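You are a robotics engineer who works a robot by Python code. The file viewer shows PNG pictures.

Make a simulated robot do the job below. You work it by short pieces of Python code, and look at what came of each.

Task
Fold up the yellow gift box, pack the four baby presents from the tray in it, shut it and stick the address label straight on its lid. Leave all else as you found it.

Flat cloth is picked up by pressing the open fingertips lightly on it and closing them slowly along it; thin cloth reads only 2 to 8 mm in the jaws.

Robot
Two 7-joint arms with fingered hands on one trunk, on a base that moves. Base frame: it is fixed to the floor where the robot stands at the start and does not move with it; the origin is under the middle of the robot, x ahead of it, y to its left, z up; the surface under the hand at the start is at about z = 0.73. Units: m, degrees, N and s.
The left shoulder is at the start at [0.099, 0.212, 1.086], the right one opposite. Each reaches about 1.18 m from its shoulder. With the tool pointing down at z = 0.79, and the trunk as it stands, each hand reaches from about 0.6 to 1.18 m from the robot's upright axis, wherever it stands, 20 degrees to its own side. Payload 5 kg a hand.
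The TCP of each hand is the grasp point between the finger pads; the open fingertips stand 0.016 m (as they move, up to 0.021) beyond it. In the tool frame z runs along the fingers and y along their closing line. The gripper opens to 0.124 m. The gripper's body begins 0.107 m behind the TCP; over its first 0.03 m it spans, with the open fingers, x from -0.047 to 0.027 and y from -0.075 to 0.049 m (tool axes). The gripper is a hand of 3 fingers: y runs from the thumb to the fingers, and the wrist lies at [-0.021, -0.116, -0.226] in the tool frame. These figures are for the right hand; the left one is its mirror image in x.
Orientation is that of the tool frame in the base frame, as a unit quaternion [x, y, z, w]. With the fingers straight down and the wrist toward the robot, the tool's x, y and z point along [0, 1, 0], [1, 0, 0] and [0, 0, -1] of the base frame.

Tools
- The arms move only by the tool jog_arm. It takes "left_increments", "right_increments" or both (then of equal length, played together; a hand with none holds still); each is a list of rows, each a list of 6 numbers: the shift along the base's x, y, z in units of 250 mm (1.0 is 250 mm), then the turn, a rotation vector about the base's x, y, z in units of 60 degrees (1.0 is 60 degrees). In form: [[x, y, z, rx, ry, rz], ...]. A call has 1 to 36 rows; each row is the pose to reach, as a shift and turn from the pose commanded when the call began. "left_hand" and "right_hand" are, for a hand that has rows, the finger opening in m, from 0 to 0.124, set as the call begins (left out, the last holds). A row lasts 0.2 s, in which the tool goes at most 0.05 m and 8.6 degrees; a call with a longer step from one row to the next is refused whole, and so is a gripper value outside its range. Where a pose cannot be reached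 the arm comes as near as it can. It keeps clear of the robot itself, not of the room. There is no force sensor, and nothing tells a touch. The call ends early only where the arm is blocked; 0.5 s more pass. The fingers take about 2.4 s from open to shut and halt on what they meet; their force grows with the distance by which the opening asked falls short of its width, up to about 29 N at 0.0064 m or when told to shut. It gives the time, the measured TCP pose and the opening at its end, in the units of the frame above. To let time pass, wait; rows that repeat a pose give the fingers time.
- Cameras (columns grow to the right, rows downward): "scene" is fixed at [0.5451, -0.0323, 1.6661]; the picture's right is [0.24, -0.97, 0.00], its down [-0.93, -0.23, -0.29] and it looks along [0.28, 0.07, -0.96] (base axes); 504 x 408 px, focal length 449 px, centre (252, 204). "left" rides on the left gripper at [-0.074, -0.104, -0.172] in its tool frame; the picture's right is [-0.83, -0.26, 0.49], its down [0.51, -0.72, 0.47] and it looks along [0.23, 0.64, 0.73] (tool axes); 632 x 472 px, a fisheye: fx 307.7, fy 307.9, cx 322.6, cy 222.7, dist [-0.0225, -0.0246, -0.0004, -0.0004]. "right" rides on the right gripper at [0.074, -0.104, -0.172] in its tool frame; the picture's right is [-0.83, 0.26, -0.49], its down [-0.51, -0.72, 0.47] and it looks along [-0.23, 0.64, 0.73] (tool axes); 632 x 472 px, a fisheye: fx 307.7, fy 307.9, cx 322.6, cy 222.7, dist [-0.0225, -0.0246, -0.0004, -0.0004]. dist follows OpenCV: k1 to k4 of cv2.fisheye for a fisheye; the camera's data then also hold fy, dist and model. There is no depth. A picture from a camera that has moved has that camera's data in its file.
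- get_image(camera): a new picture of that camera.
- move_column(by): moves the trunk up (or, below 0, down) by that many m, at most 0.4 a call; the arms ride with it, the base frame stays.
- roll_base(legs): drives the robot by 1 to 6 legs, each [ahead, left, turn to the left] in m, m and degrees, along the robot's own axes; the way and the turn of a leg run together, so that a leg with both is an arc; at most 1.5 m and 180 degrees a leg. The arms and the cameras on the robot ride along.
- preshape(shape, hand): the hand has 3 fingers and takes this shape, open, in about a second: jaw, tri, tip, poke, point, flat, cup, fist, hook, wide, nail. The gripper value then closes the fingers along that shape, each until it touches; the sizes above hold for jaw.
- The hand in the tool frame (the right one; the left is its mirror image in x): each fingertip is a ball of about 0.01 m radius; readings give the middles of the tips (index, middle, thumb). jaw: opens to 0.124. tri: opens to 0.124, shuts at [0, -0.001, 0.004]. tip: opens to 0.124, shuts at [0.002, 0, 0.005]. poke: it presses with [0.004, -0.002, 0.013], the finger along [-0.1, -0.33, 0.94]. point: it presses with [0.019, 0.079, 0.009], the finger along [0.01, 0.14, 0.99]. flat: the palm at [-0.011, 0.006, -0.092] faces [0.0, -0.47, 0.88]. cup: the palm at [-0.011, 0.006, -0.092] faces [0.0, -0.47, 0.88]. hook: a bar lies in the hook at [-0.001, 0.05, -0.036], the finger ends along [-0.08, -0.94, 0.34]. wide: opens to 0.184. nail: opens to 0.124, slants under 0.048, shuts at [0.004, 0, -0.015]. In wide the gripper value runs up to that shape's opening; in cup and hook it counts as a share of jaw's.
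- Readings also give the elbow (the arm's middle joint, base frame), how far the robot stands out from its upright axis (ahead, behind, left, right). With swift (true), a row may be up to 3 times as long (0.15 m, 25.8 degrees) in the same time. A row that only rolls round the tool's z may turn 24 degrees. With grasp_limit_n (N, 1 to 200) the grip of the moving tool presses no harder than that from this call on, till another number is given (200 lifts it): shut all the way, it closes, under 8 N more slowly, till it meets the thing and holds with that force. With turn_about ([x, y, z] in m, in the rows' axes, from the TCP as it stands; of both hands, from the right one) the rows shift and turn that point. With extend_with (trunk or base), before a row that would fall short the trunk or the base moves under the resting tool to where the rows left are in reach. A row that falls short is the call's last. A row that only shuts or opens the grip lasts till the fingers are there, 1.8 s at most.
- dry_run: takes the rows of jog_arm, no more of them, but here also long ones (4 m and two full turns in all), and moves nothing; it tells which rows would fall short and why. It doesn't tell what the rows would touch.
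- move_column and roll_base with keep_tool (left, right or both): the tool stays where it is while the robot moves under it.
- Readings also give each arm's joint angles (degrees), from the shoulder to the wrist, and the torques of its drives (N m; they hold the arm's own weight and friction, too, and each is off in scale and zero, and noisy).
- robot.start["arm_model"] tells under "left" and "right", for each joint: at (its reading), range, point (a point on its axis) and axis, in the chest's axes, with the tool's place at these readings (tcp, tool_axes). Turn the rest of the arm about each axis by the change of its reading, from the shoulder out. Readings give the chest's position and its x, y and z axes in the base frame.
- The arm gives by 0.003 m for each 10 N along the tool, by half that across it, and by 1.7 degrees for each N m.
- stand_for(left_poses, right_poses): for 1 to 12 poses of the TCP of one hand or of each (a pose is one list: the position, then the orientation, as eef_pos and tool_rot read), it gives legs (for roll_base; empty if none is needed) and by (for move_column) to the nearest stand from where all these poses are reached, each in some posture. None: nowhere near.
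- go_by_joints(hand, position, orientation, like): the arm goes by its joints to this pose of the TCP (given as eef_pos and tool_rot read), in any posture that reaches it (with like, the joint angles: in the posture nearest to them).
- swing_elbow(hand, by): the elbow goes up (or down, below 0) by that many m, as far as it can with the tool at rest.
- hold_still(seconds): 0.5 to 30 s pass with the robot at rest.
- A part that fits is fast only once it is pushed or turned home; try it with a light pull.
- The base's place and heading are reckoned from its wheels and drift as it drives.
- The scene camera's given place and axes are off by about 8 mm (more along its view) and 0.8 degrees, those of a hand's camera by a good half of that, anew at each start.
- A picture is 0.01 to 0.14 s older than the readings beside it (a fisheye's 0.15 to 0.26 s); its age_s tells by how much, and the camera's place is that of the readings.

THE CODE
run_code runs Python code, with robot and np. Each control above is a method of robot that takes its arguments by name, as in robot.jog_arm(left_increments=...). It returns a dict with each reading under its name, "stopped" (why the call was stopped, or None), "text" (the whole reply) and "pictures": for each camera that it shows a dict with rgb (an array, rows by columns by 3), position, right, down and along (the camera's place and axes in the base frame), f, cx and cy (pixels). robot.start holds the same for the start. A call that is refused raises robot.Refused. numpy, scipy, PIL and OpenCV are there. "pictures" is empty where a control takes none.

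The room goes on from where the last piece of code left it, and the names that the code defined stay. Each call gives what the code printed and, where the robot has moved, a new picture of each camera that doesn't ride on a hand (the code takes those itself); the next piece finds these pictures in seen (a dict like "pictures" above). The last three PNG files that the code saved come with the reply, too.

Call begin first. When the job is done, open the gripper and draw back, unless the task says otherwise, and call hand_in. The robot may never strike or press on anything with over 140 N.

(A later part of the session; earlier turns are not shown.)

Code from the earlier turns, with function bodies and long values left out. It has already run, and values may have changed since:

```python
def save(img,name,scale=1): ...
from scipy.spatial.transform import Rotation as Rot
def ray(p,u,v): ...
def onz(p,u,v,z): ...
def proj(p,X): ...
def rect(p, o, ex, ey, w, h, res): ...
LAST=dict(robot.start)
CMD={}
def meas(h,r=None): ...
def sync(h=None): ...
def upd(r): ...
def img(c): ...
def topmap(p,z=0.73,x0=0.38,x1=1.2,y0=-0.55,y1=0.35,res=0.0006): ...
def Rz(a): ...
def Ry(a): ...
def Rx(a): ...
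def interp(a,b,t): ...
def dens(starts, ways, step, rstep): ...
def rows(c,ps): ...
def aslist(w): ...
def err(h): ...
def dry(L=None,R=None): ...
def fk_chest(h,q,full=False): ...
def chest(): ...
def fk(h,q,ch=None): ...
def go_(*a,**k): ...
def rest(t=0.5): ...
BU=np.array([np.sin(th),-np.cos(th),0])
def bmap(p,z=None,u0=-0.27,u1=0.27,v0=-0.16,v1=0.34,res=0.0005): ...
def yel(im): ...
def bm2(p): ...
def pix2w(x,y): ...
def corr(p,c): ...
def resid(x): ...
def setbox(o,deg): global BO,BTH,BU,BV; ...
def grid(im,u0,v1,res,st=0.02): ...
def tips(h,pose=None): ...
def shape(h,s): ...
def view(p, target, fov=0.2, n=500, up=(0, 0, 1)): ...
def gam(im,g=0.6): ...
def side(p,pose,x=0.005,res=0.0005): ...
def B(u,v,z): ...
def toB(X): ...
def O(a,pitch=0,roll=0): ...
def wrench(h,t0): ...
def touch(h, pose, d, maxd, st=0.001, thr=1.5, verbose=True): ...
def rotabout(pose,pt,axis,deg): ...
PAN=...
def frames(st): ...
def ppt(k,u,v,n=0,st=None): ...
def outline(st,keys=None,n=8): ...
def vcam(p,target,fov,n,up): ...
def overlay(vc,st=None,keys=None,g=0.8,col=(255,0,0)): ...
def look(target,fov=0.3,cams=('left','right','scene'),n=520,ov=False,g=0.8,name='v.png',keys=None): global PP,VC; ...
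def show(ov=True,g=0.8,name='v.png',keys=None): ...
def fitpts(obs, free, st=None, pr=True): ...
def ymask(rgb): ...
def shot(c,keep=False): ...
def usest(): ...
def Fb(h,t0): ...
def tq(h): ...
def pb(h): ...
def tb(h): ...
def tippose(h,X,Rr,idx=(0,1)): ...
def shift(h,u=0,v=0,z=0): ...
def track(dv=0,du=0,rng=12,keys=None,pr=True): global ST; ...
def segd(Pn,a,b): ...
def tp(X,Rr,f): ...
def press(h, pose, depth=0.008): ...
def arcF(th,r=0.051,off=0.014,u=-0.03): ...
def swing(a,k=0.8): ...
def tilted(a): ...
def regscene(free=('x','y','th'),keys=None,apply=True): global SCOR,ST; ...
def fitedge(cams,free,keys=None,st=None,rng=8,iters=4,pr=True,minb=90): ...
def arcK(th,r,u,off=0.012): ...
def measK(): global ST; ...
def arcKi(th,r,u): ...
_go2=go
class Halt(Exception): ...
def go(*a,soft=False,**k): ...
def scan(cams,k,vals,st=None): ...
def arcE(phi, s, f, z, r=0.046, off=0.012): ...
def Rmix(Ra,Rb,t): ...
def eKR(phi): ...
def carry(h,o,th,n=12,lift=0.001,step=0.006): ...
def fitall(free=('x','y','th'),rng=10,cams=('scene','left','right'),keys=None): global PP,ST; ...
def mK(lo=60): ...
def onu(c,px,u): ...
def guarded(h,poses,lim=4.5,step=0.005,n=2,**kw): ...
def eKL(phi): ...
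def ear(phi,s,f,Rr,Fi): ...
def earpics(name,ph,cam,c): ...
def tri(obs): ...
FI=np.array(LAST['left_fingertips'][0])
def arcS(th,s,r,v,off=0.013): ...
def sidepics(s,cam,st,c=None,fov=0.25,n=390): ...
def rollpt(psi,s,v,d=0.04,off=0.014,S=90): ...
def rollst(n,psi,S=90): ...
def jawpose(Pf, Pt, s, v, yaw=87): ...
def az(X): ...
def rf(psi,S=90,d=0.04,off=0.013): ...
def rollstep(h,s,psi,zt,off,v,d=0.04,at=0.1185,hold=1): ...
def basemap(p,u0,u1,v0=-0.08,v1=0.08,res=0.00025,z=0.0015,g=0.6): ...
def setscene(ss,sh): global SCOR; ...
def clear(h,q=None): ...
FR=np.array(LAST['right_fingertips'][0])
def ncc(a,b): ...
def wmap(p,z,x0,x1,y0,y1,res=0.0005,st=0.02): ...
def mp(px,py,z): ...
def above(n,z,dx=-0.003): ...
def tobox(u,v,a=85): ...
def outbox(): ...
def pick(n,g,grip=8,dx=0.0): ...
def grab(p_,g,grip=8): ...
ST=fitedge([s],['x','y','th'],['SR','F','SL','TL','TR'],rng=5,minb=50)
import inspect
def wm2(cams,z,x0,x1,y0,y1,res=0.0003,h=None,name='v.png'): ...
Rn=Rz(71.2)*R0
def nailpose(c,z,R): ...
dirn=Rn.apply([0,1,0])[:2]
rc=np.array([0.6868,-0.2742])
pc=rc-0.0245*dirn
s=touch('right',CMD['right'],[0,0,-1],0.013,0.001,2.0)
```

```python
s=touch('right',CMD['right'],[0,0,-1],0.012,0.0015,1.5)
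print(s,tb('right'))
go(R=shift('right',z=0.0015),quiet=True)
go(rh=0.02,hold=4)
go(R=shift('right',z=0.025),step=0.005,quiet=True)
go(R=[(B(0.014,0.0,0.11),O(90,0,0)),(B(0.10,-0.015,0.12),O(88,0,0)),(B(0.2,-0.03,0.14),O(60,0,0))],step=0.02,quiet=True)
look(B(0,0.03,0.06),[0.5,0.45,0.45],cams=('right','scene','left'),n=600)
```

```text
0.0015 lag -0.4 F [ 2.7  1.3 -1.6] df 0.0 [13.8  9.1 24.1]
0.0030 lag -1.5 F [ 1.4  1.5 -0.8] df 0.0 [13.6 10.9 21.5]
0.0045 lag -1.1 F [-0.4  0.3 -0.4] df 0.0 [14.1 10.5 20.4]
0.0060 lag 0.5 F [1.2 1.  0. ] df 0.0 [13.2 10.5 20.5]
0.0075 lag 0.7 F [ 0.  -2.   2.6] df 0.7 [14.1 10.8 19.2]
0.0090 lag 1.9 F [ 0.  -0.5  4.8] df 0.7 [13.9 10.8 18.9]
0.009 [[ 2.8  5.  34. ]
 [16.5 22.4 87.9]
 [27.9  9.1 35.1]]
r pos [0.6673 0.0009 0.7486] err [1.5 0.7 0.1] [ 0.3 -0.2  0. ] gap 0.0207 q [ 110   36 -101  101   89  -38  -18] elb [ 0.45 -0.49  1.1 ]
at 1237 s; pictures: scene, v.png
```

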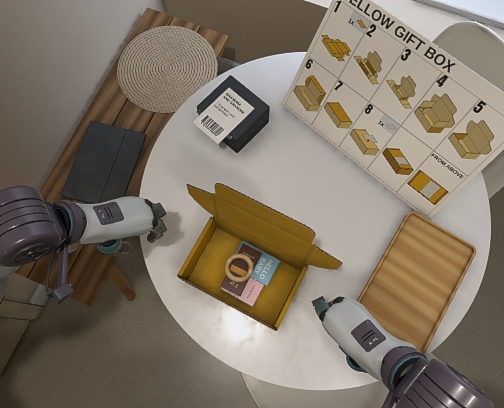

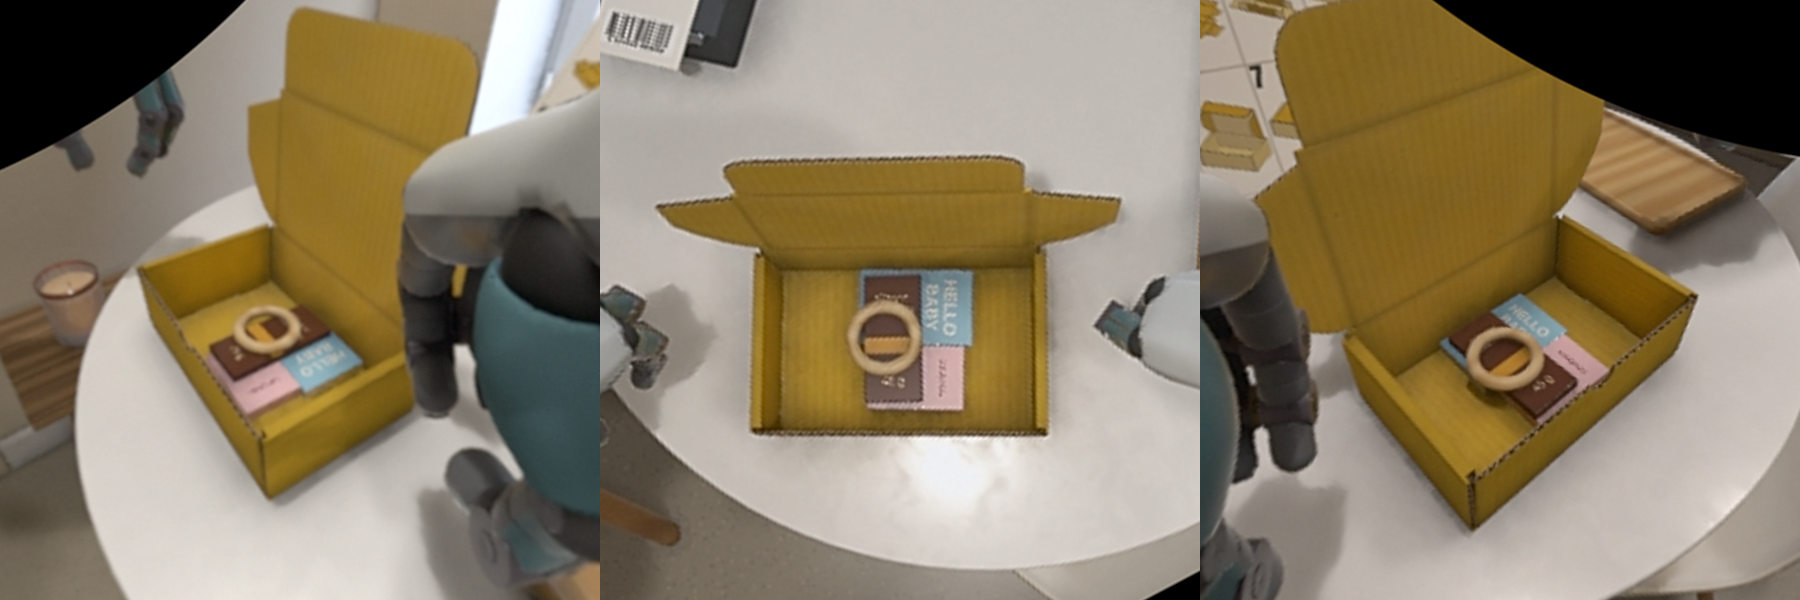

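```python
print(ST)
for k,v in PAN.items():
    if k in ('K','lid','tuck','wL','wR','F'): print(k,v)
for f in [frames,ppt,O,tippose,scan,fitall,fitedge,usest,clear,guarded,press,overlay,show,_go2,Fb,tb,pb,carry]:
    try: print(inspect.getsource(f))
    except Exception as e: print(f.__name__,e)
print(FI,FR)
show(True)
```

```text
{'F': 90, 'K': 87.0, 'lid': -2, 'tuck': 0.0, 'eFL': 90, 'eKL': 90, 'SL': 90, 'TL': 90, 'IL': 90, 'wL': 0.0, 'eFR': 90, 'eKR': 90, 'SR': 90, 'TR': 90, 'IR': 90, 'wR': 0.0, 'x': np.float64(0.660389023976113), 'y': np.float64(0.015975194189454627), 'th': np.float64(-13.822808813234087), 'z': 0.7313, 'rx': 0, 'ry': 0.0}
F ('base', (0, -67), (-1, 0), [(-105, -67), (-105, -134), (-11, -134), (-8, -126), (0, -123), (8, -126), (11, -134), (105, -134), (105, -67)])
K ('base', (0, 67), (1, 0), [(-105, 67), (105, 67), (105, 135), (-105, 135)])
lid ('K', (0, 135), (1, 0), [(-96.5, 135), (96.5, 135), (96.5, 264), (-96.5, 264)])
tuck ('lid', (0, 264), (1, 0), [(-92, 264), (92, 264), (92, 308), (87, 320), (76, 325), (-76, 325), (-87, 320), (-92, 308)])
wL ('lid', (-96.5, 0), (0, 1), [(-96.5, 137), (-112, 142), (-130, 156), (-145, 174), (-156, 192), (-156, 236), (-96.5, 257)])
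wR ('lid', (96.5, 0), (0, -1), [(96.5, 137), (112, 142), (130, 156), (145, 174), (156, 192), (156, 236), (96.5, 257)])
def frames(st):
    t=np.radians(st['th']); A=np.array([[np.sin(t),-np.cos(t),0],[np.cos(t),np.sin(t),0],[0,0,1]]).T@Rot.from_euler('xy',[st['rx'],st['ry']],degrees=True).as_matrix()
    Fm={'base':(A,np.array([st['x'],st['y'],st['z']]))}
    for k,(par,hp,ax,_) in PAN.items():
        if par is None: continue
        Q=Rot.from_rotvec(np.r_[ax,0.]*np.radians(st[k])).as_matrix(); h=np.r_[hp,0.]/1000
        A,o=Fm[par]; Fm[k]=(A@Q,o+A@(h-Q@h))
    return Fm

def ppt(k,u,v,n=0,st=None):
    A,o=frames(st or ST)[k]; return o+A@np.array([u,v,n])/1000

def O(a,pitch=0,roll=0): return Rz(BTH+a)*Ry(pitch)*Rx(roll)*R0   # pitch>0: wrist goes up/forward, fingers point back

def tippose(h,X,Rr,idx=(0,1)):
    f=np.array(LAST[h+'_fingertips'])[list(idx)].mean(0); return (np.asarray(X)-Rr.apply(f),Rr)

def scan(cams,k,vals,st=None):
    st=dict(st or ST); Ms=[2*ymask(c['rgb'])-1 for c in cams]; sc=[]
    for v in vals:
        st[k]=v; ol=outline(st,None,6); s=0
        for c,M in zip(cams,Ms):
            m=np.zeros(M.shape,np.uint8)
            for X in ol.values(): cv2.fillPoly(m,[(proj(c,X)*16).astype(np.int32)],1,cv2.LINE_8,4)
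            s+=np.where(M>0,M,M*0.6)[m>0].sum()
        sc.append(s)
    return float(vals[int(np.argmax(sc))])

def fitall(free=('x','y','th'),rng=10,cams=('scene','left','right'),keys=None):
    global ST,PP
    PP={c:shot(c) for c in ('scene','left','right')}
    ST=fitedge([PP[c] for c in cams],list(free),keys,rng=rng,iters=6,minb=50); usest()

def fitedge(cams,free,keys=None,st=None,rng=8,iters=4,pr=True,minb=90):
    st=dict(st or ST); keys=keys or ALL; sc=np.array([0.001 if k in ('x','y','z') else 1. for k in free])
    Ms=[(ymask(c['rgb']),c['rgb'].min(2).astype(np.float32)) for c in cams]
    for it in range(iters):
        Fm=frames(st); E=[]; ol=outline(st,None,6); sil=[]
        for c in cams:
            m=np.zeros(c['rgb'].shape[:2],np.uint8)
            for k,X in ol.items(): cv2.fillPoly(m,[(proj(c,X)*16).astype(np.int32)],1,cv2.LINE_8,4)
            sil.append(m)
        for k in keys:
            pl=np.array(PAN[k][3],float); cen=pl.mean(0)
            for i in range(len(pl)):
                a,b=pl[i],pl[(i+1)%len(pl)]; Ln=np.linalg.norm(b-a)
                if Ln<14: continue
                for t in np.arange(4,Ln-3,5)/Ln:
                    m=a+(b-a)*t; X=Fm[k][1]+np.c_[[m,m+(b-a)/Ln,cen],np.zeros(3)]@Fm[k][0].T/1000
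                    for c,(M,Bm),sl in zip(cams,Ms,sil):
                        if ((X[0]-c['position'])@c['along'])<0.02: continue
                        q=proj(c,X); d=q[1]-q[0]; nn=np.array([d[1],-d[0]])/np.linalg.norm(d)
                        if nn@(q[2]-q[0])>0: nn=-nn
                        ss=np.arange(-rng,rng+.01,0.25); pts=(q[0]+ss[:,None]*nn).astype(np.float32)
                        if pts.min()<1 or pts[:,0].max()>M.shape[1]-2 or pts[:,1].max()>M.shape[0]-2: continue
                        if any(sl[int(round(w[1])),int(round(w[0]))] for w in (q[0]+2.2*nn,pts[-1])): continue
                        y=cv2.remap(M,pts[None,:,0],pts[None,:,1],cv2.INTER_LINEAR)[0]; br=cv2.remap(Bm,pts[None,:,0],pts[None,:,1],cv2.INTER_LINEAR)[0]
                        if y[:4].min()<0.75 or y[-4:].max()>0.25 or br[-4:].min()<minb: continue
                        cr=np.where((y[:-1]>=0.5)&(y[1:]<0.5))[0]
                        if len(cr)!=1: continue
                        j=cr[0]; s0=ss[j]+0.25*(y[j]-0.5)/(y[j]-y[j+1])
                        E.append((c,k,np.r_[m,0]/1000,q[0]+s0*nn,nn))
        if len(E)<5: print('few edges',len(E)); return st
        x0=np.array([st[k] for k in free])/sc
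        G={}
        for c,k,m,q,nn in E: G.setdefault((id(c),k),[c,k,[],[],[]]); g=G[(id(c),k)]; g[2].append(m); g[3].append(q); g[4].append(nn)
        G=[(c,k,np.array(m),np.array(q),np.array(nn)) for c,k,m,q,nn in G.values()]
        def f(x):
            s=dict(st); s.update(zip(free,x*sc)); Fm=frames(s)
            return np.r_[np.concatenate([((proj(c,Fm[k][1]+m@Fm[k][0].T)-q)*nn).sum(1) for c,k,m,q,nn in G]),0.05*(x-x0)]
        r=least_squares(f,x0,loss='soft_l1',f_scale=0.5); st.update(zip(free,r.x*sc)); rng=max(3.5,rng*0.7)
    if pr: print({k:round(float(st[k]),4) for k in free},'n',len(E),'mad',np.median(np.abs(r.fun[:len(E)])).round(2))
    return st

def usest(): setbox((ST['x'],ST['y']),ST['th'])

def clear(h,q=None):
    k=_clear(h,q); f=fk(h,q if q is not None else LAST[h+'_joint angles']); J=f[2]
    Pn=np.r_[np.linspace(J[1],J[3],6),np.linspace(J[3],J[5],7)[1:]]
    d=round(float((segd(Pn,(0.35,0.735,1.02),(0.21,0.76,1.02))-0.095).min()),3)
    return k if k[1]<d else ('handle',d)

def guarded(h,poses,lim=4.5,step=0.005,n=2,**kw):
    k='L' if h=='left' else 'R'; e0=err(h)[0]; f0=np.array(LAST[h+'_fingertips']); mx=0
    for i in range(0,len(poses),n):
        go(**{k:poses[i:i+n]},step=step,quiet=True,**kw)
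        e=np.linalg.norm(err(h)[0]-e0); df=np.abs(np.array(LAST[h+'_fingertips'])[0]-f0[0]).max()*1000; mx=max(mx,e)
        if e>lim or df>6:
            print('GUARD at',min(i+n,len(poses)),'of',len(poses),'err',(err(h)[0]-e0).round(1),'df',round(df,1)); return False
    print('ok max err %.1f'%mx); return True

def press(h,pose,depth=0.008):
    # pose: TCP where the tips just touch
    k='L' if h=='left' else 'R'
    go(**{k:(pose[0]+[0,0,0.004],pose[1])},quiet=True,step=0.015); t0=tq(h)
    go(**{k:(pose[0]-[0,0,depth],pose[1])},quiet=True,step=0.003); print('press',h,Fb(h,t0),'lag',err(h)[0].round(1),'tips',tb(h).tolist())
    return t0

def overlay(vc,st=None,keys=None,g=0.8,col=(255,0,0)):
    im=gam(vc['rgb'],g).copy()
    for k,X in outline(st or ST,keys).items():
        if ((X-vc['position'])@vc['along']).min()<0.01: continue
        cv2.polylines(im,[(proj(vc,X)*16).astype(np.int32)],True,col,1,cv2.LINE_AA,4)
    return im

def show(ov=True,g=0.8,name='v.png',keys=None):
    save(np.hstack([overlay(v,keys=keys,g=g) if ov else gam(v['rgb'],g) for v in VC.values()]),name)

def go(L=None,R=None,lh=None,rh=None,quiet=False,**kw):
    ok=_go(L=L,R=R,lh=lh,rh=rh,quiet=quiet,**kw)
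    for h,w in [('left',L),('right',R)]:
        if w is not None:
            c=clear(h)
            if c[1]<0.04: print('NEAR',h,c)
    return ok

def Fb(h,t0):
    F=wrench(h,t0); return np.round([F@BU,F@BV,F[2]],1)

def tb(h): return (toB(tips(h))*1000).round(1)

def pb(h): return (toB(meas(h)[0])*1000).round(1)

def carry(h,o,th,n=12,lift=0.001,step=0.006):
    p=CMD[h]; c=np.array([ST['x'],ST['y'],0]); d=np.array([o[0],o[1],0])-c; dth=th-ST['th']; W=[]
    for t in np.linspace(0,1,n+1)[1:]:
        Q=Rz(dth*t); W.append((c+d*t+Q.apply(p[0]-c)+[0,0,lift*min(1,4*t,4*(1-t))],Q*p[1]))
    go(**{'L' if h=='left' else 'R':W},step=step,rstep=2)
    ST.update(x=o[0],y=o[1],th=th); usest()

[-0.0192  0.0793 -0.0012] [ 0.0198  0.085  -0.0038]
at 1237 s; pictures: v.png
```

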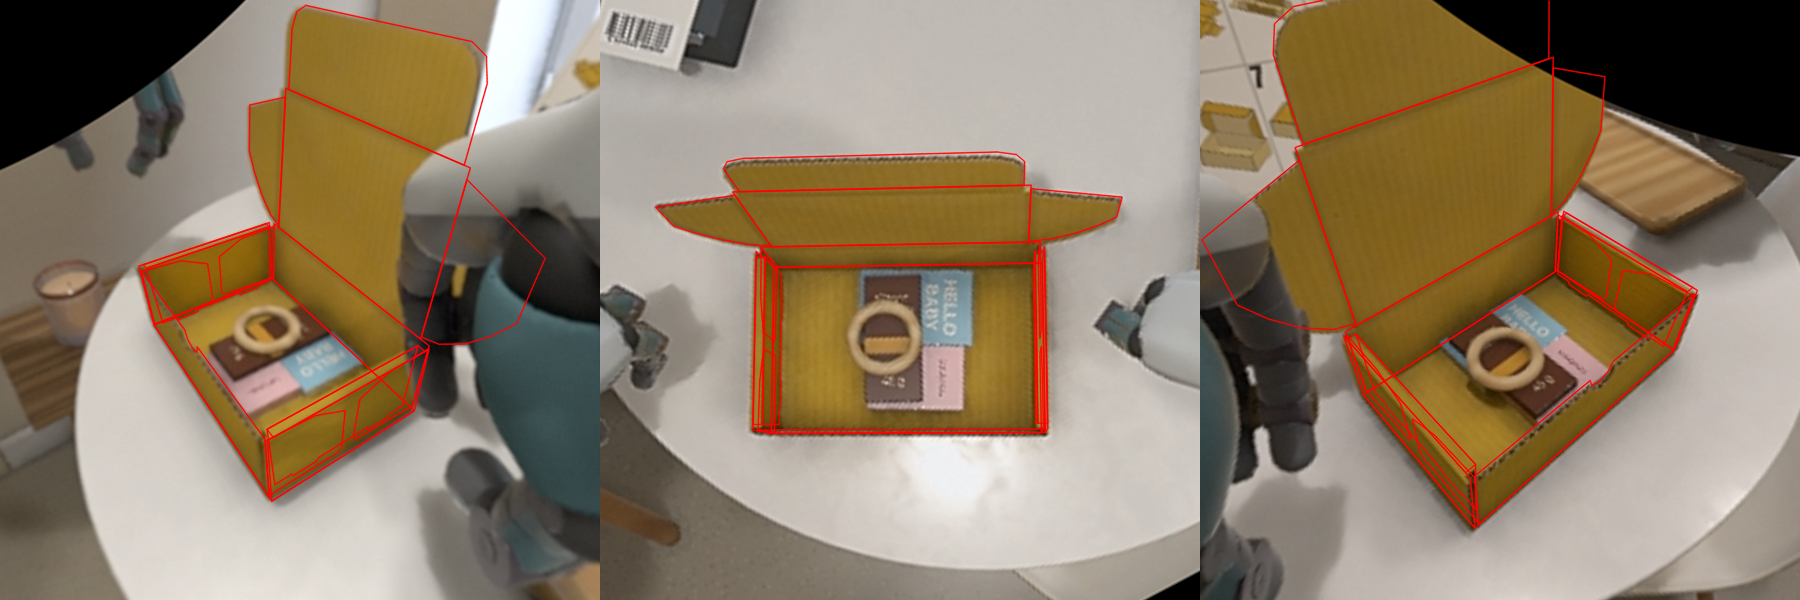

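```python
fitall(('x','y','th','lid'),rng=8)
st2=fitedge([PP[c] for c in PP],['K','lid','tuck','wL','wR'],rng=5,minb=50)
print(toB(ppt('lid',0,264)),toB(ppt('lid',0,135)),toB(ppt('tuck',0,325)), toB(ppt('tuck',0,325,st=st2)))
def tuckpose(phi,psi,st=None,s=45):
    st=dict(st or ST); st['tuck']=phi
    X=ppt('tuck',0,264+s,0,st); Rr=O(0,-(psi+st['K']+st['lid']-90))
    return tp(X,Rr,np.array([0,0,0.0045]))
PH=[0,10,20,32,45,58,70,82,93,103]; PS=[0,16,30,41,50,58,65,70,74,77]
TP=[tuckpose(a,b) for a,b in zip(PH,PS)]
pre=(TP[0][0]+[0,0,0.05],TP[0][1])
print(dry(L=[(B(-0.19,-0.05,0.30),O(-20,5)),pre]+TP))
print(LAST['left_joint angles'],LAST['left_elbow'] if 'left_elbow' in LAST else LAST.keys())
```

```text
{'x': 0.6599, 'y': 0.0176, 'th': -14.1874, 'lid': -1.1604} n 928 mad 0.49
{'K': 89.0177, 'lid': -4.0451, 'tuck': 0.6065, 'wL': -2.5716, 'wR': -2.4037} n 923 mad 0.47
[-0.      0.0799  0.1979] [-0.      0.0706  0.0692] [-0.      0.0843  0.2587] [0.     0.0842 0.2586]
every row is in reach
left fingertips at the last pose, as now bent (base frame): [[0.7, -0.001, 0.945], [0.706, 0.022, 0.944], [0.686, 0.011, 0.897]]
[64.6, 53.8, -29.7, 117.9, 66.2, -79.2, 1.5] [0.2907, 0.5726, 0.9571]
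at 1237 s; pictures: scene
```

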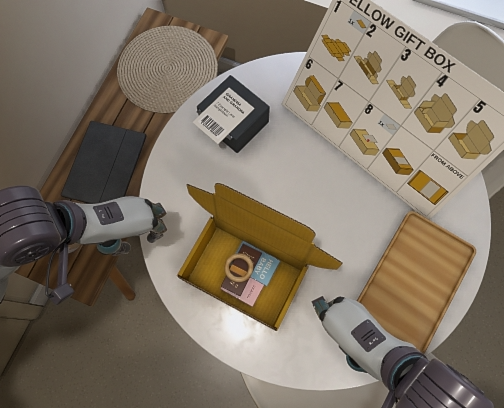

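```python
ST.update(K=89,lid=-4,tuck=0.5,wL=-2,wR=-2); usest()
shape('right','jaw'); go(rh=0.036,hold=4,quiet=True); print(LAST['right_fingertips'])
Rw=O(90,-12)
go(R=[(B(0.13,-0.035,0.125),O(80,-8)),(B(0.1035+0.012,-0.033,0.105),Rw)],step=0.02,rstep=5)
go(L=[(B(-0.19,-0.05,0.26),O(-25,5)),(B(-0.12,0.0,0.31),O(-12,5)),(TP[0][0]+[0,0,0.055],TP[0][1])],lh=0.04,step=0.025)
go(R=[(B(0.1035,-0.033,0.085),Rw),(B(0.1045,-0.033,0.052),Rw)],step=0.008)
print(tb('right'),tb('left'))
look(B(0.03,0.03,0.15),[0.5,0.45,0.45],cams=('right','scene','left'),n=600,ov=True)
```

```text
[[0.0084, 0.0276, 0.004], [-0.0152, 0.0281, 0.0057], [0.0002, -0.0288, 0.0038]]
r pos [ 0.6011 -0.0868  0.8343] err [ 1.5 -0.5 -0.7] [-0.1  0.  -0. ] gap 0.0358 q [112  55 -99 117 101 -32 -30] elb [ 0.34 -0.6   1.13]
l pos [ 0.7418 -0.0038  1.0323] err [ 0.9 -0.9  0.1] [0.2 0.2 0. ] gap 0.04 q [  97   27  -48  108   48 -103   46] elb [0.5  0.38 1.03]
r pos [ 0.6031 -0.0758  0.7808] err [ 0.8 -0.1 -1.2] [-0.1  0.  -0.1] gap 0.0358 q [ 108   53 -101  114   98  -28  -31] elb [ 0.35 -0.59  1.11]
[[ 76.6 -40.5  52.6]
 [ 75.8 -16.9  51. ]
 [131.8 -32.4  41.1]] [[  8.4 113.8 295.3]
 [-15.7 113.3 295.7]
 [ -0.1  53.1 302.1]]
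at 1248 s; pictures: scene, v.png
```

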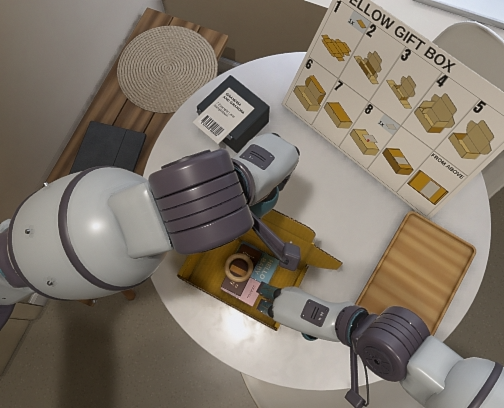

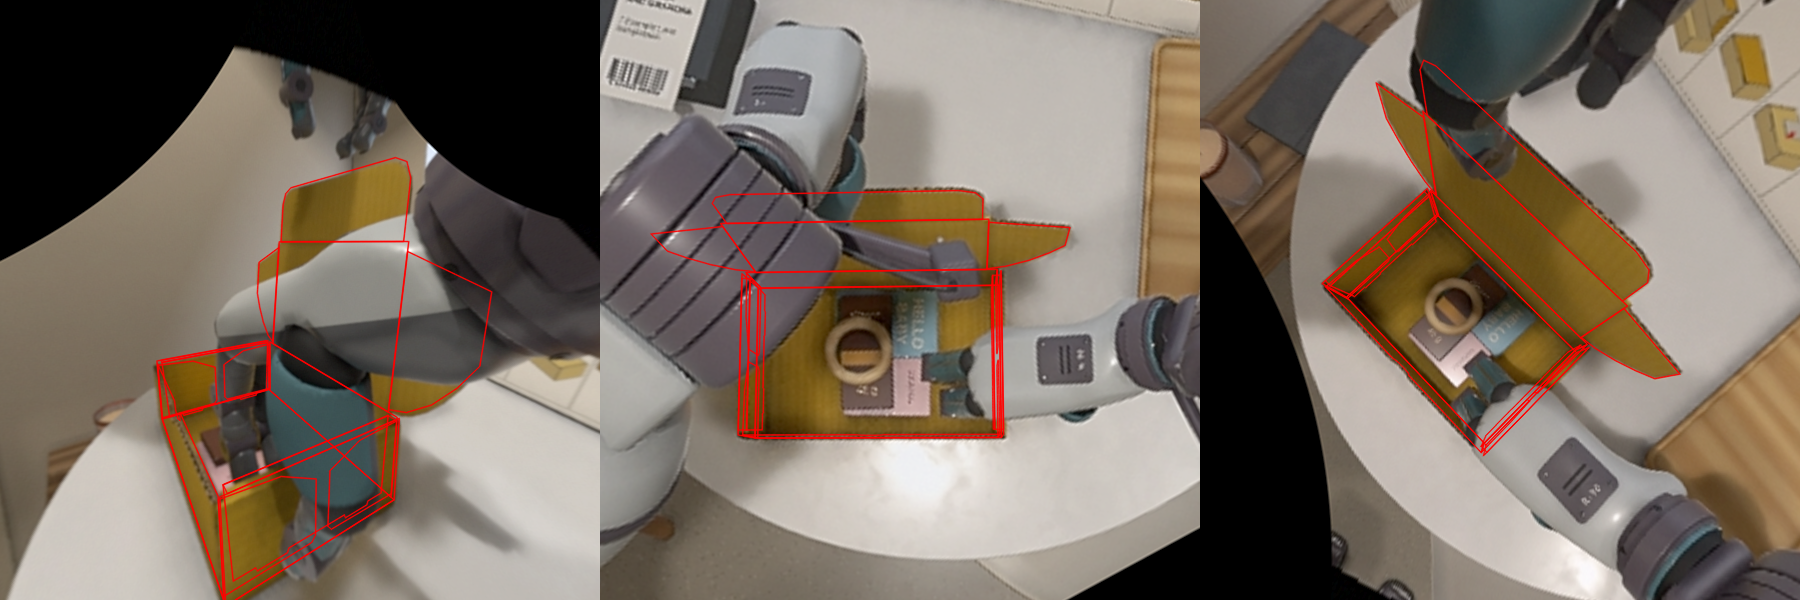

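```python
print([j['range'] for j in robot.start['arm_model']['left']['joints']] if 'joints' in robot.start['arm_model']['left'] else robot.start['arm_model']['left'])
go(R=CMD['right'],rh=0.0,grasp_limit_n=8,hold=8)
go(R=shift('right',z=-0.001),quiet=True)
go(L=TP[0],step=0.01)
go(L=CMD['left'],lh=0.0,grasp_limit_n=15,hold=8)
print(tb('right'),tb('left'))
look(B(0.0,0.05,0.2),[0.5,0.45,0.3],cams=('right','scene','left'),n=600,ov=True)
```

```text
{'at': [71.47, 50.01, -10.02, 130.75, 51.65, -107.24, 37.76], 'range': [[-66.0, 170.0], [-23.0, 147.0], [-147.0, 147.0], [2.0, 144.0], [-164.0, 164.0], [-115.0, 115.0], [-172.0, 172.0]], 'point': [[0.02, 0.1279, 0.0], [0.02, 0.2117, 0.0], [0.1075, 0.3217, -0.0293], [0.3273, 0.5742, -0.0657], [0.345, 0.5098, 0.0639], [0.3255, 0.3342, 0.3067], [0.3782, 0.3342, 0.2907]], 'axis': [[0.0, -1.0, 0.0], [0.3178, 0.0, 0.9481], [-0.6094, -0.7661, 0.2043], [0.66, -0.6329, -0.4048], [0.0649, 0.5848, -0.8086], [-0.1775, -0.7906, -0.5861], [-0.9571, 0.0001, 0.2898]], 'slides': [False, False, False, False, False, False, False], 'tcp': [0.5521, 0.3128, 0.1929], 'tool_axes': [[0.0001, 1.0, 0.0], [0.8074, -0.0001, 0.59], [0.59, 0.0, -0.8074]]}
r pos [ 0.6028 -0.0756  0.7804] err [ 0.5  0.1 -1.6] [-0.2  0.  -0.1] gap 0.0055 q [ 108   52 -102  114   98  -28  -31] elb [ 0.35 -0.59  1.11]
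l pos [ 0.7404 -0.0026  0.9769] err [-0.5  0.3 -0.3] [ 0.1 -0.   0. ] gap 0.04 q [ 92  28 -50 109  44 -99  46] elb [0.48 0.39 1.  ]
l pos [ 0.7404 -0.0029  0.9769] err [-0.5 -0.  -0.3] [ 0.1  0.1 -0.1] gap 0.0003 q [ 92  28 -50 109  44 -99  46] elb [0.48 0.39 1.  ]
[[ 92.2 -41.   48.3]
 [ 91.6 -15.6  48.4]
 [118.7 -31.6  44.3]] [[  8.6  89.3 242.5]
 [-14.9  89.5 241.2]
 [  0.2  71.1 244.8]]
at 1257 s; pictures: scene, v.png
```

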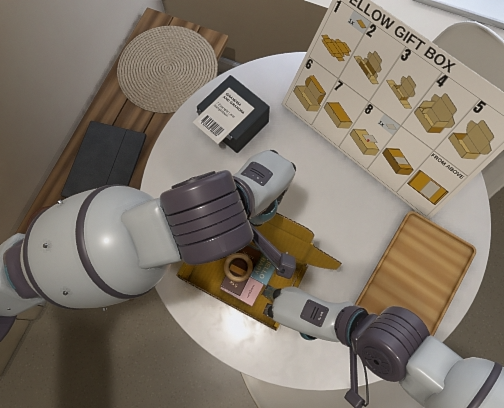

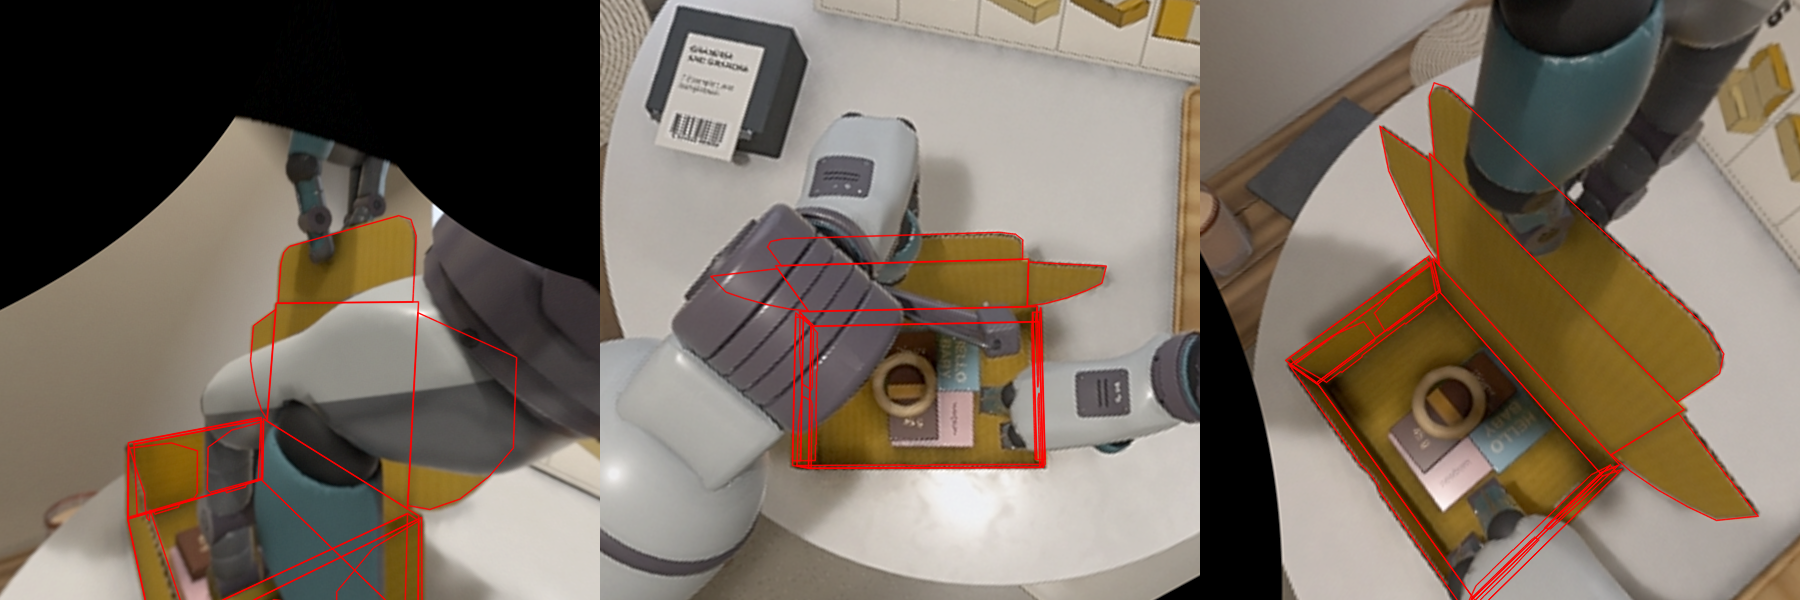

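```python
t0L=tq('left'); t0R=tq('right')
for i in range(1,5):
    go(L=TP[i],step=0.004,rstep=3,quiet=True); print(PH[i],err('left')[0].round(1),Fb('left',t0L),Fb('right',t0R),LAST['left_finger_gap'])
ST['tuck']=45
look(B(0.0,0.05,0.2),[0.5,0.45,0.3],cams=('right','scene','left'),n=600,ov=True)
```

```text
10 [ 0.8 -1.1  0.6] [-0.2 -0.3  5.2] [-0.4 -0.2  0.2] 0.0003
20 [0.2 0.1 2.7] [3.4 7.  9.6] [-0.   2.  -0.5] 0.0004
32 [-1.   0.4  4.8] [ 5.9 15.3 14.5] [-3.3  1.3 -3.3] 0.0004
45 [-1.2  0.6  7. ] [ 3.5 21.6 19.3] [-1.6  1.6 -1.9] 0.0005
at 1262 s; pictures: scene, v.png
```

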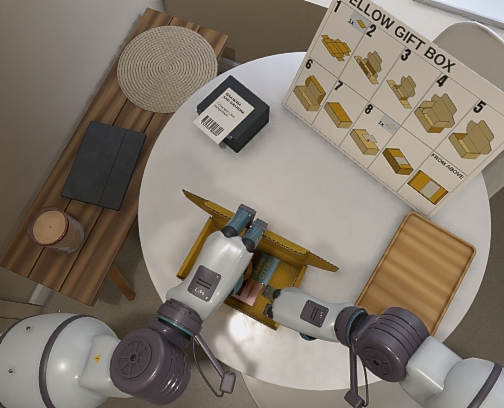

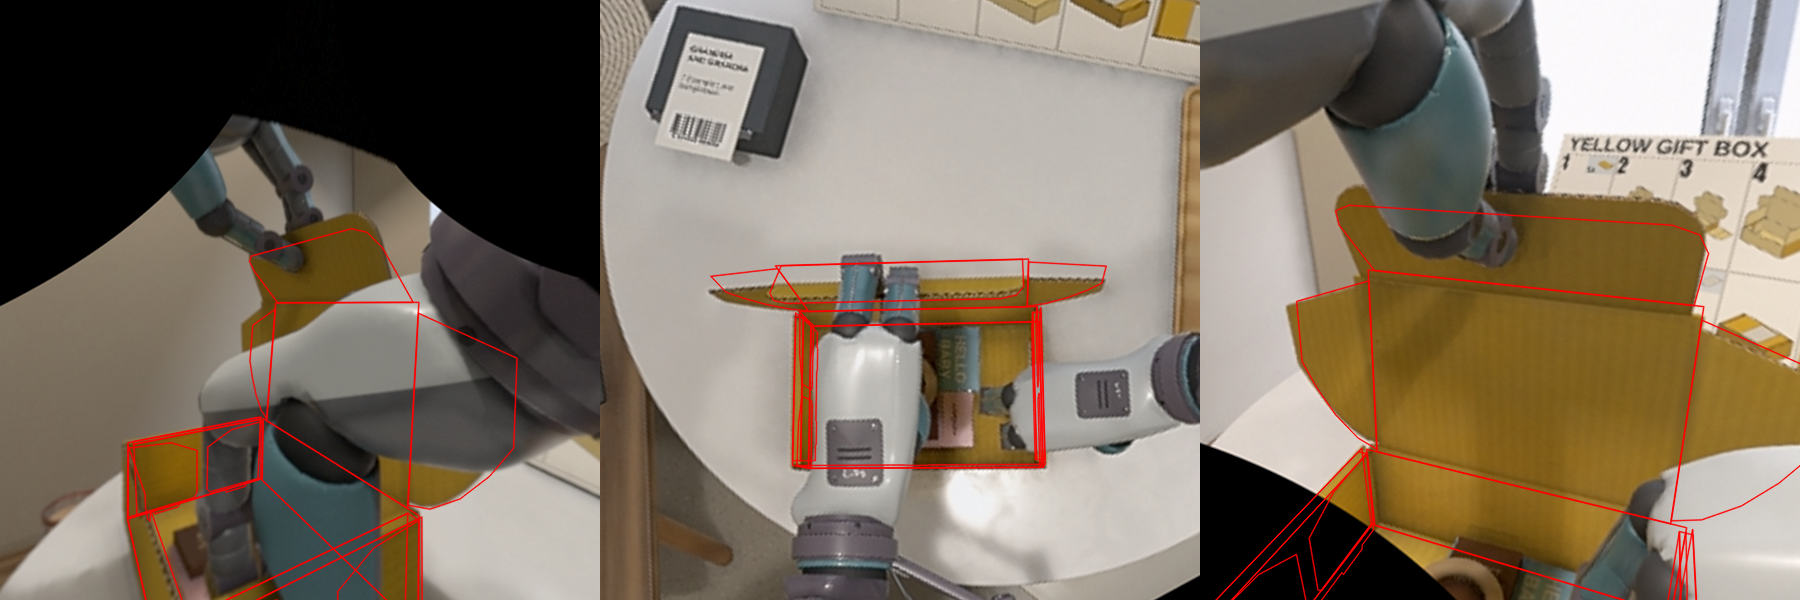

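```python
def scan2(keys,rng1,rng2,cams=None):
    cams=cams or [PP[c] for c in PP]
    st=dict(ST)
    for it in range(3):
        for k,r in zip(keys,(rng1,rng2)): st[k]=scan(cams,k,r,st)
    return {k:st[k] for k in keys}
st=dict(ST); st.update(lid=2,tuck=18)
st=fitedge([PP[c] for c in PP],['lid','tuck'],keys=['lid','tuck','wL','wR'],st=st,rng=8,minb=40)
print(tb('left'))
go(L=TP[5],step=0.003,rstep=2,quiet=True); print(err('left')[0].round(1),Fb('right',t0R),tb('left'))
ST.update(lid=st['lid'],tuck=35)
look(B(0.0,0.05,0.2),[0.5,0.45,0.3],cams=('right','scene','left'),n=600,ov=True)
```

```text
{'lid': 2.4733, 'tuck': 22.8539} n 187 mad 0.42
[[  9.   55.4 245. ]
 [-15.3  55.9 244.4]
 [ -0.5  41.7 232.8]]
[-1.1  1.6  3.4] [ 0.5  1.6 -1. ] [[  7.5  46.3 234.8]
 [-16.4  47.9 234.2]
 [ -1.4  35.5 220.8]]
at 1264 s; pictures: scene, v.png
```

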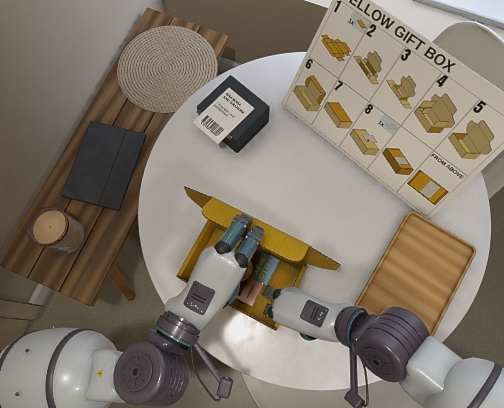

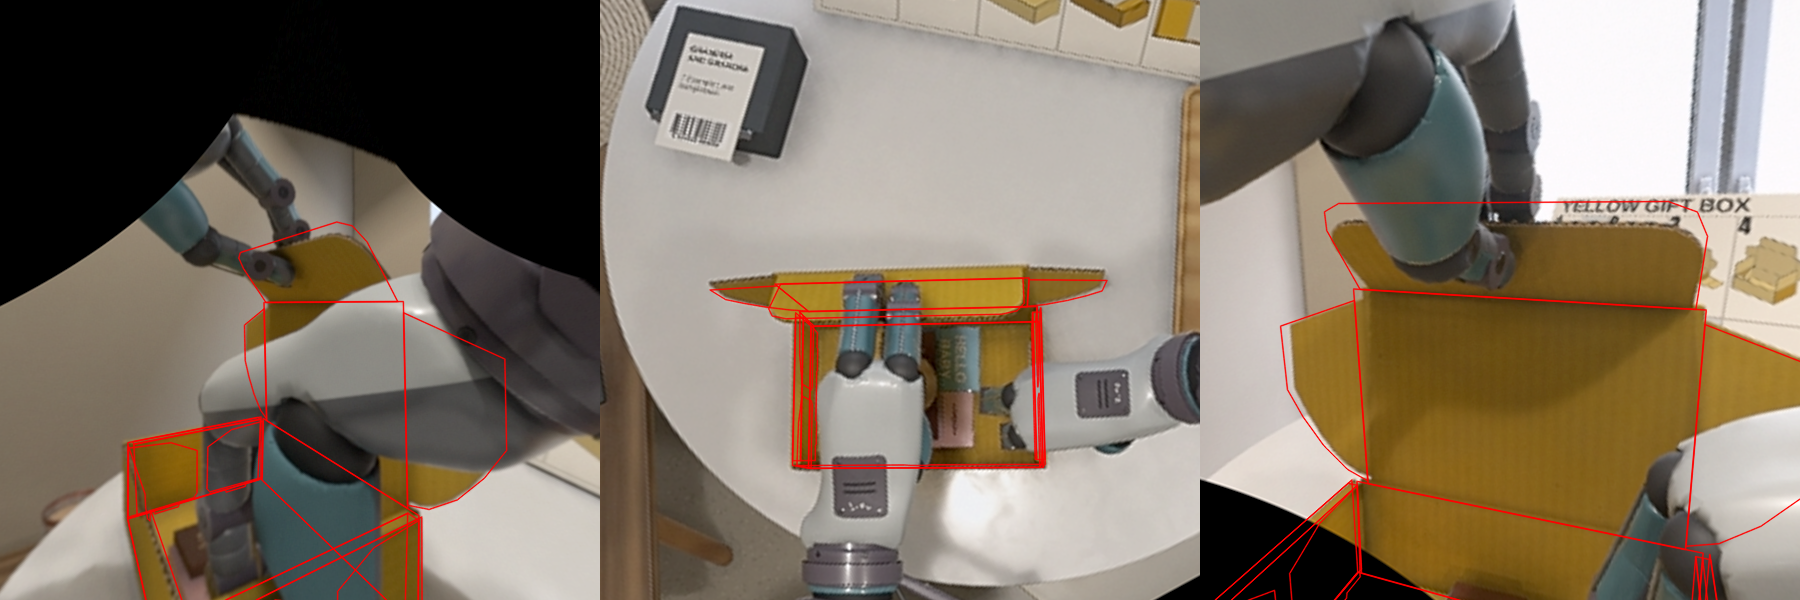

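```python
for i in range(6,10):
    go(L=TP[i],step=0.004,rstep=3,quiet=True); print(PH[i],err('left')[0].round(1),Fb('right',t0R),LAST['left_finger_gap'],np.round(LAST['left_elbow'],2))
ST.update(lid=-3,tuck=100)
look(B(0.0,0.05,0.2),[0.5,0.45,0.3],cams=('right','scene','left'),n=600,ov=True)
```

```text
70 [-1.7  1.1  3. ] [-2.7  3.1 -4. ] 0.0004 [0.29 0.49 0.86]
82 [-1.3  0.8  3.2] [-0.7  2.3 -2.2] 0.0002 [0.27 0.49 0.85]
93 [0.3 1.  2.4] [ 1.  -0.2 -1. ] 0.0004 [0.26 0.49 0.83]
103 [-2.  -0.5  4.7] [-2.   2.  -1.7] 0.0004 [0.25 0.48 0.83]
at 1268 s; pictures: scene, v.png
```

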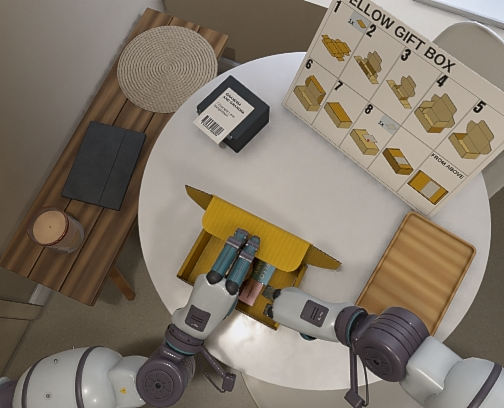

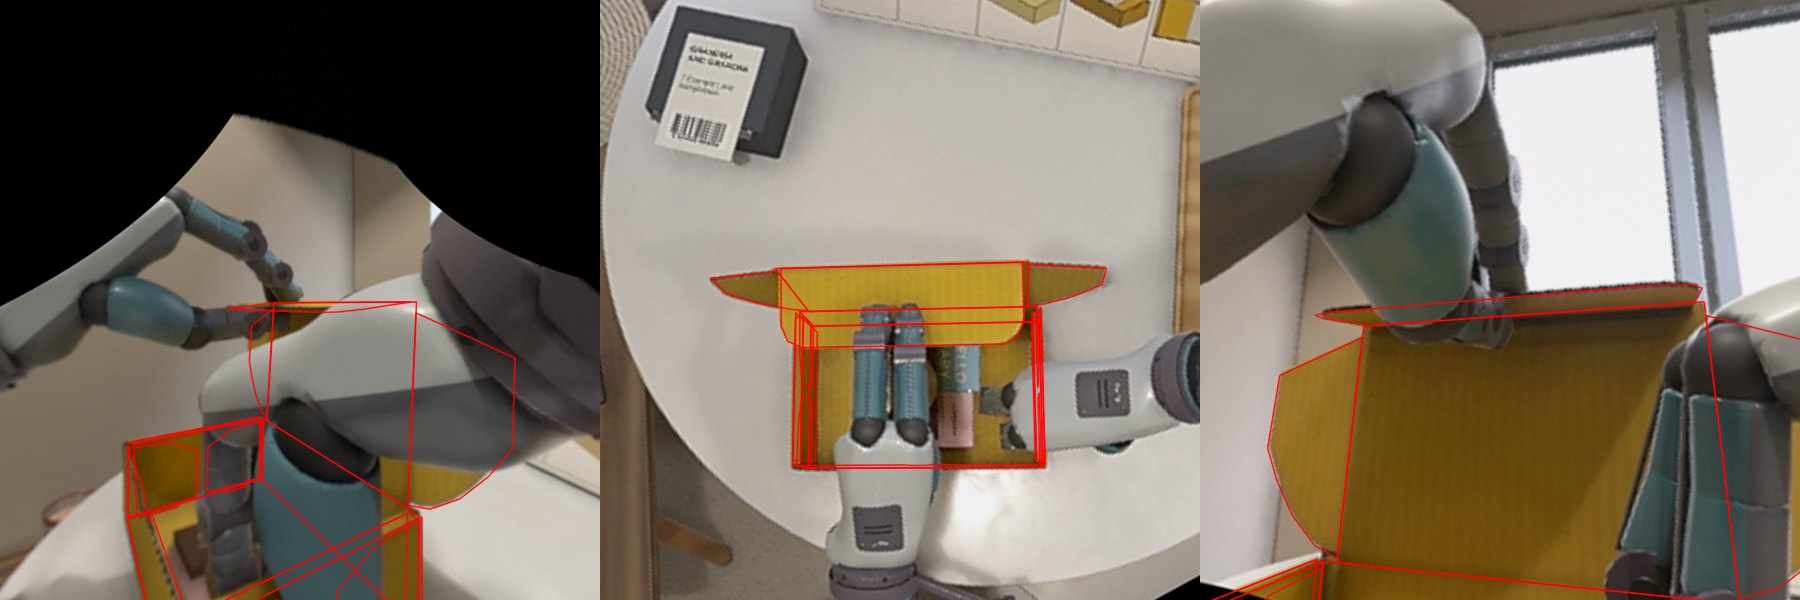

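```python
ST.update(lid=-4)
go(L=[tuckpose(108,78)],step=0.003,rstep=3,quiet=True,hold=3)
go(L=[TP[8],TP[7],TP[6]],step=0.005,rstep=3,quiet=True)
go(L=CMD['left'],lh=0.04,hold=5,quiet=True)
p=CMD['left']; go(L=(p[0]+p[1].apply([0,0,-0.05]),p[1]),step=0.012)
ST.update(tuck=62)
look(B(0.0,0.05,0.2),[0.5,0.45,0.4],cams=('right','scene','left'),n=600,ov=False)
st=fitedge([PP[c] for c in PP],['lid','tuck'],keys=['lid','tuck','wL','wR'],rng=8,minb=40); ST.update(st); show(True)
```

```text
l pos [0.6518 0.0194 0.9725] err [ 0.4 -0.3 -0.3] [-0.3 -0.2 -0.3] gap 0.04 q [ 56  43 -53 138 -40 -59  73] elb [0.27 0.51 0.86]
{'lid': -3.9112, 'tuck': 68.4714} n 231 mad 0.38
at 1275 s; pictures: scene, v.png
```

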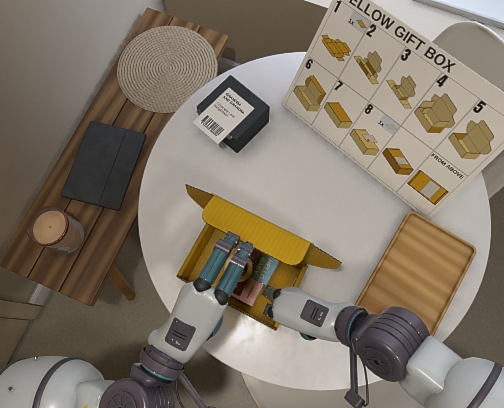

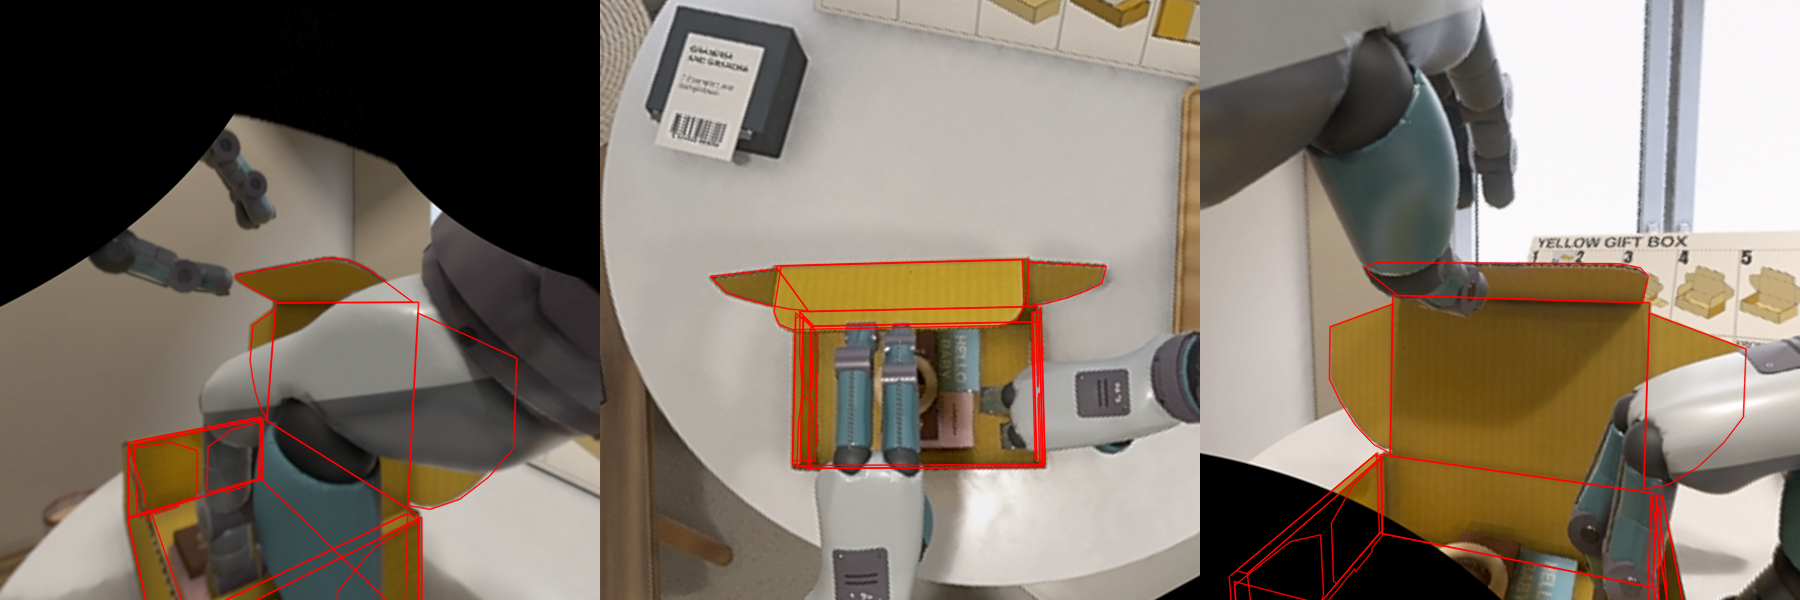

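```python
go(R=CMD['right'],rh=0.036,hold=4,quiet=True)
go(R=[(B(0.1035,-0.033,0.09),Rw),(B(0.125,-0.033,0.115),Rw),(B(0.20,-0.02,0.13),O(60,-10,10))],step=0.015,quiet=True)
def lean(st=None):
    st=st or ST; return Rot.from_rotvec(BU*np.radians(st['K']+st['lid']-90))
def wingpose(h,phi,psi,st=None,d=44.5,s=212,tau=20,back=0):
    st=dict(st or ST); k='wL' if h=='left' else 'wR'; sg=-1 if h=='left' else 1; st[k]=phi
    X=ppt(k,sg*(96.5+d),s,0,st); Rr=lean(st)*O(-sg*psi,0,sg*(90-tau))
    return tp(X,Rr,np.array([0,0,0.0045+back]))
PH=[0,10,20,32,45,58,70,82,93]; PS=[0,14,25,33,40,46,51,55,58]
WL=[wingpose('left',a,b) for a,b in zip(PH,PS)]; WR=[wingpose('right',a,b) for a,b in zip(PH,PS)]
aL=[(B(-0.12,-0.04,0.23),O(0,-40,-25)),(B(-0.2,0.02,0.19),O(0,-15,-55)),wingpose('left',0,0,back=0.05)]
aR=[(B(0.21,0.0,0.15),O(35,-10,35)),(B(0.215,0.04,0.16),O(12,-5,58)),wingpose('right',0,0,back=0.05)]
print(dry(L=aL+WL,R=aR+WR))
```

```text
every row is in reach
left fingertips at the last pose, as now bent (base frame): [[0.737, 0.12, 0.886], [0.729, 0.126, 0.865], [0.69, 0.081, 0.882]]
right fingertips at the last pose, as now bent (base frame): [[0.68, -0.107, 0.886], [0.67, -0.109, 0.863], [0.658, -0.054, 0.881]]
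at 1280 s; pictures: scene
```

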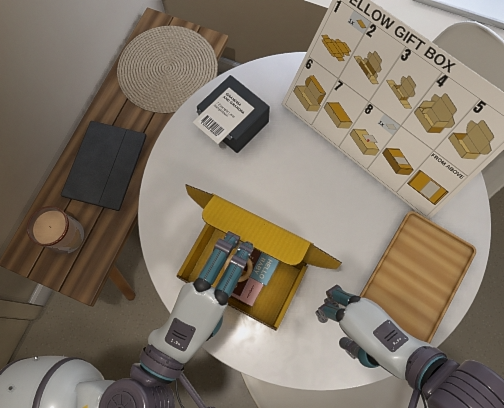

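```python
go(L=aL,R=aR,step=0.02,rstep=5)
print(clear('left'),clear('right'))
fitall(('x','y','th','lid','wL','wR'),rng=6)
look(B(0.0,0.05,0.13),[0.5,0.5,0.5],cams=('left','scene','right'),n=600,ov=True)
print(tb('left'),tb('right'))
```

```text
l pos [0.7812 0.1846 0.8955] err [ 0.1 -0.6  0.9] [-0.1  0.3 -0.1] gap 0.04 q [ 130   57 -131   88   22   36  141] elb [0.39 0.58 1.2 ]
r pos [ 0.6876 -0.1888  0.8937] err [ 0.8 -1.3 -0.9] [-0.2 -0.3  0.2] gap 0.0347 q [ 69  67 -58 118  46 -13 103] elb [ 0.18 -0.65  1.02]
('wall', 0.117) ('chair', 0.116)
{'x': 0.6591, 'y': 0.0172, 'th': -13.8607, 'lid': -4.2253, 'wL': -2.7732, 'wR': -1.1826} n 925 mad 0.62
[[-184.2  108.7  168.5]
 [-193.2  107.1  146.4]
 [-188.6   47.7  167.1]] [[186.2 105.2 167.6]
 [194.  103.4 144.7]
 [189.2  47.1 164.6]]
at 1285 s; pictures: scene, v.png
```

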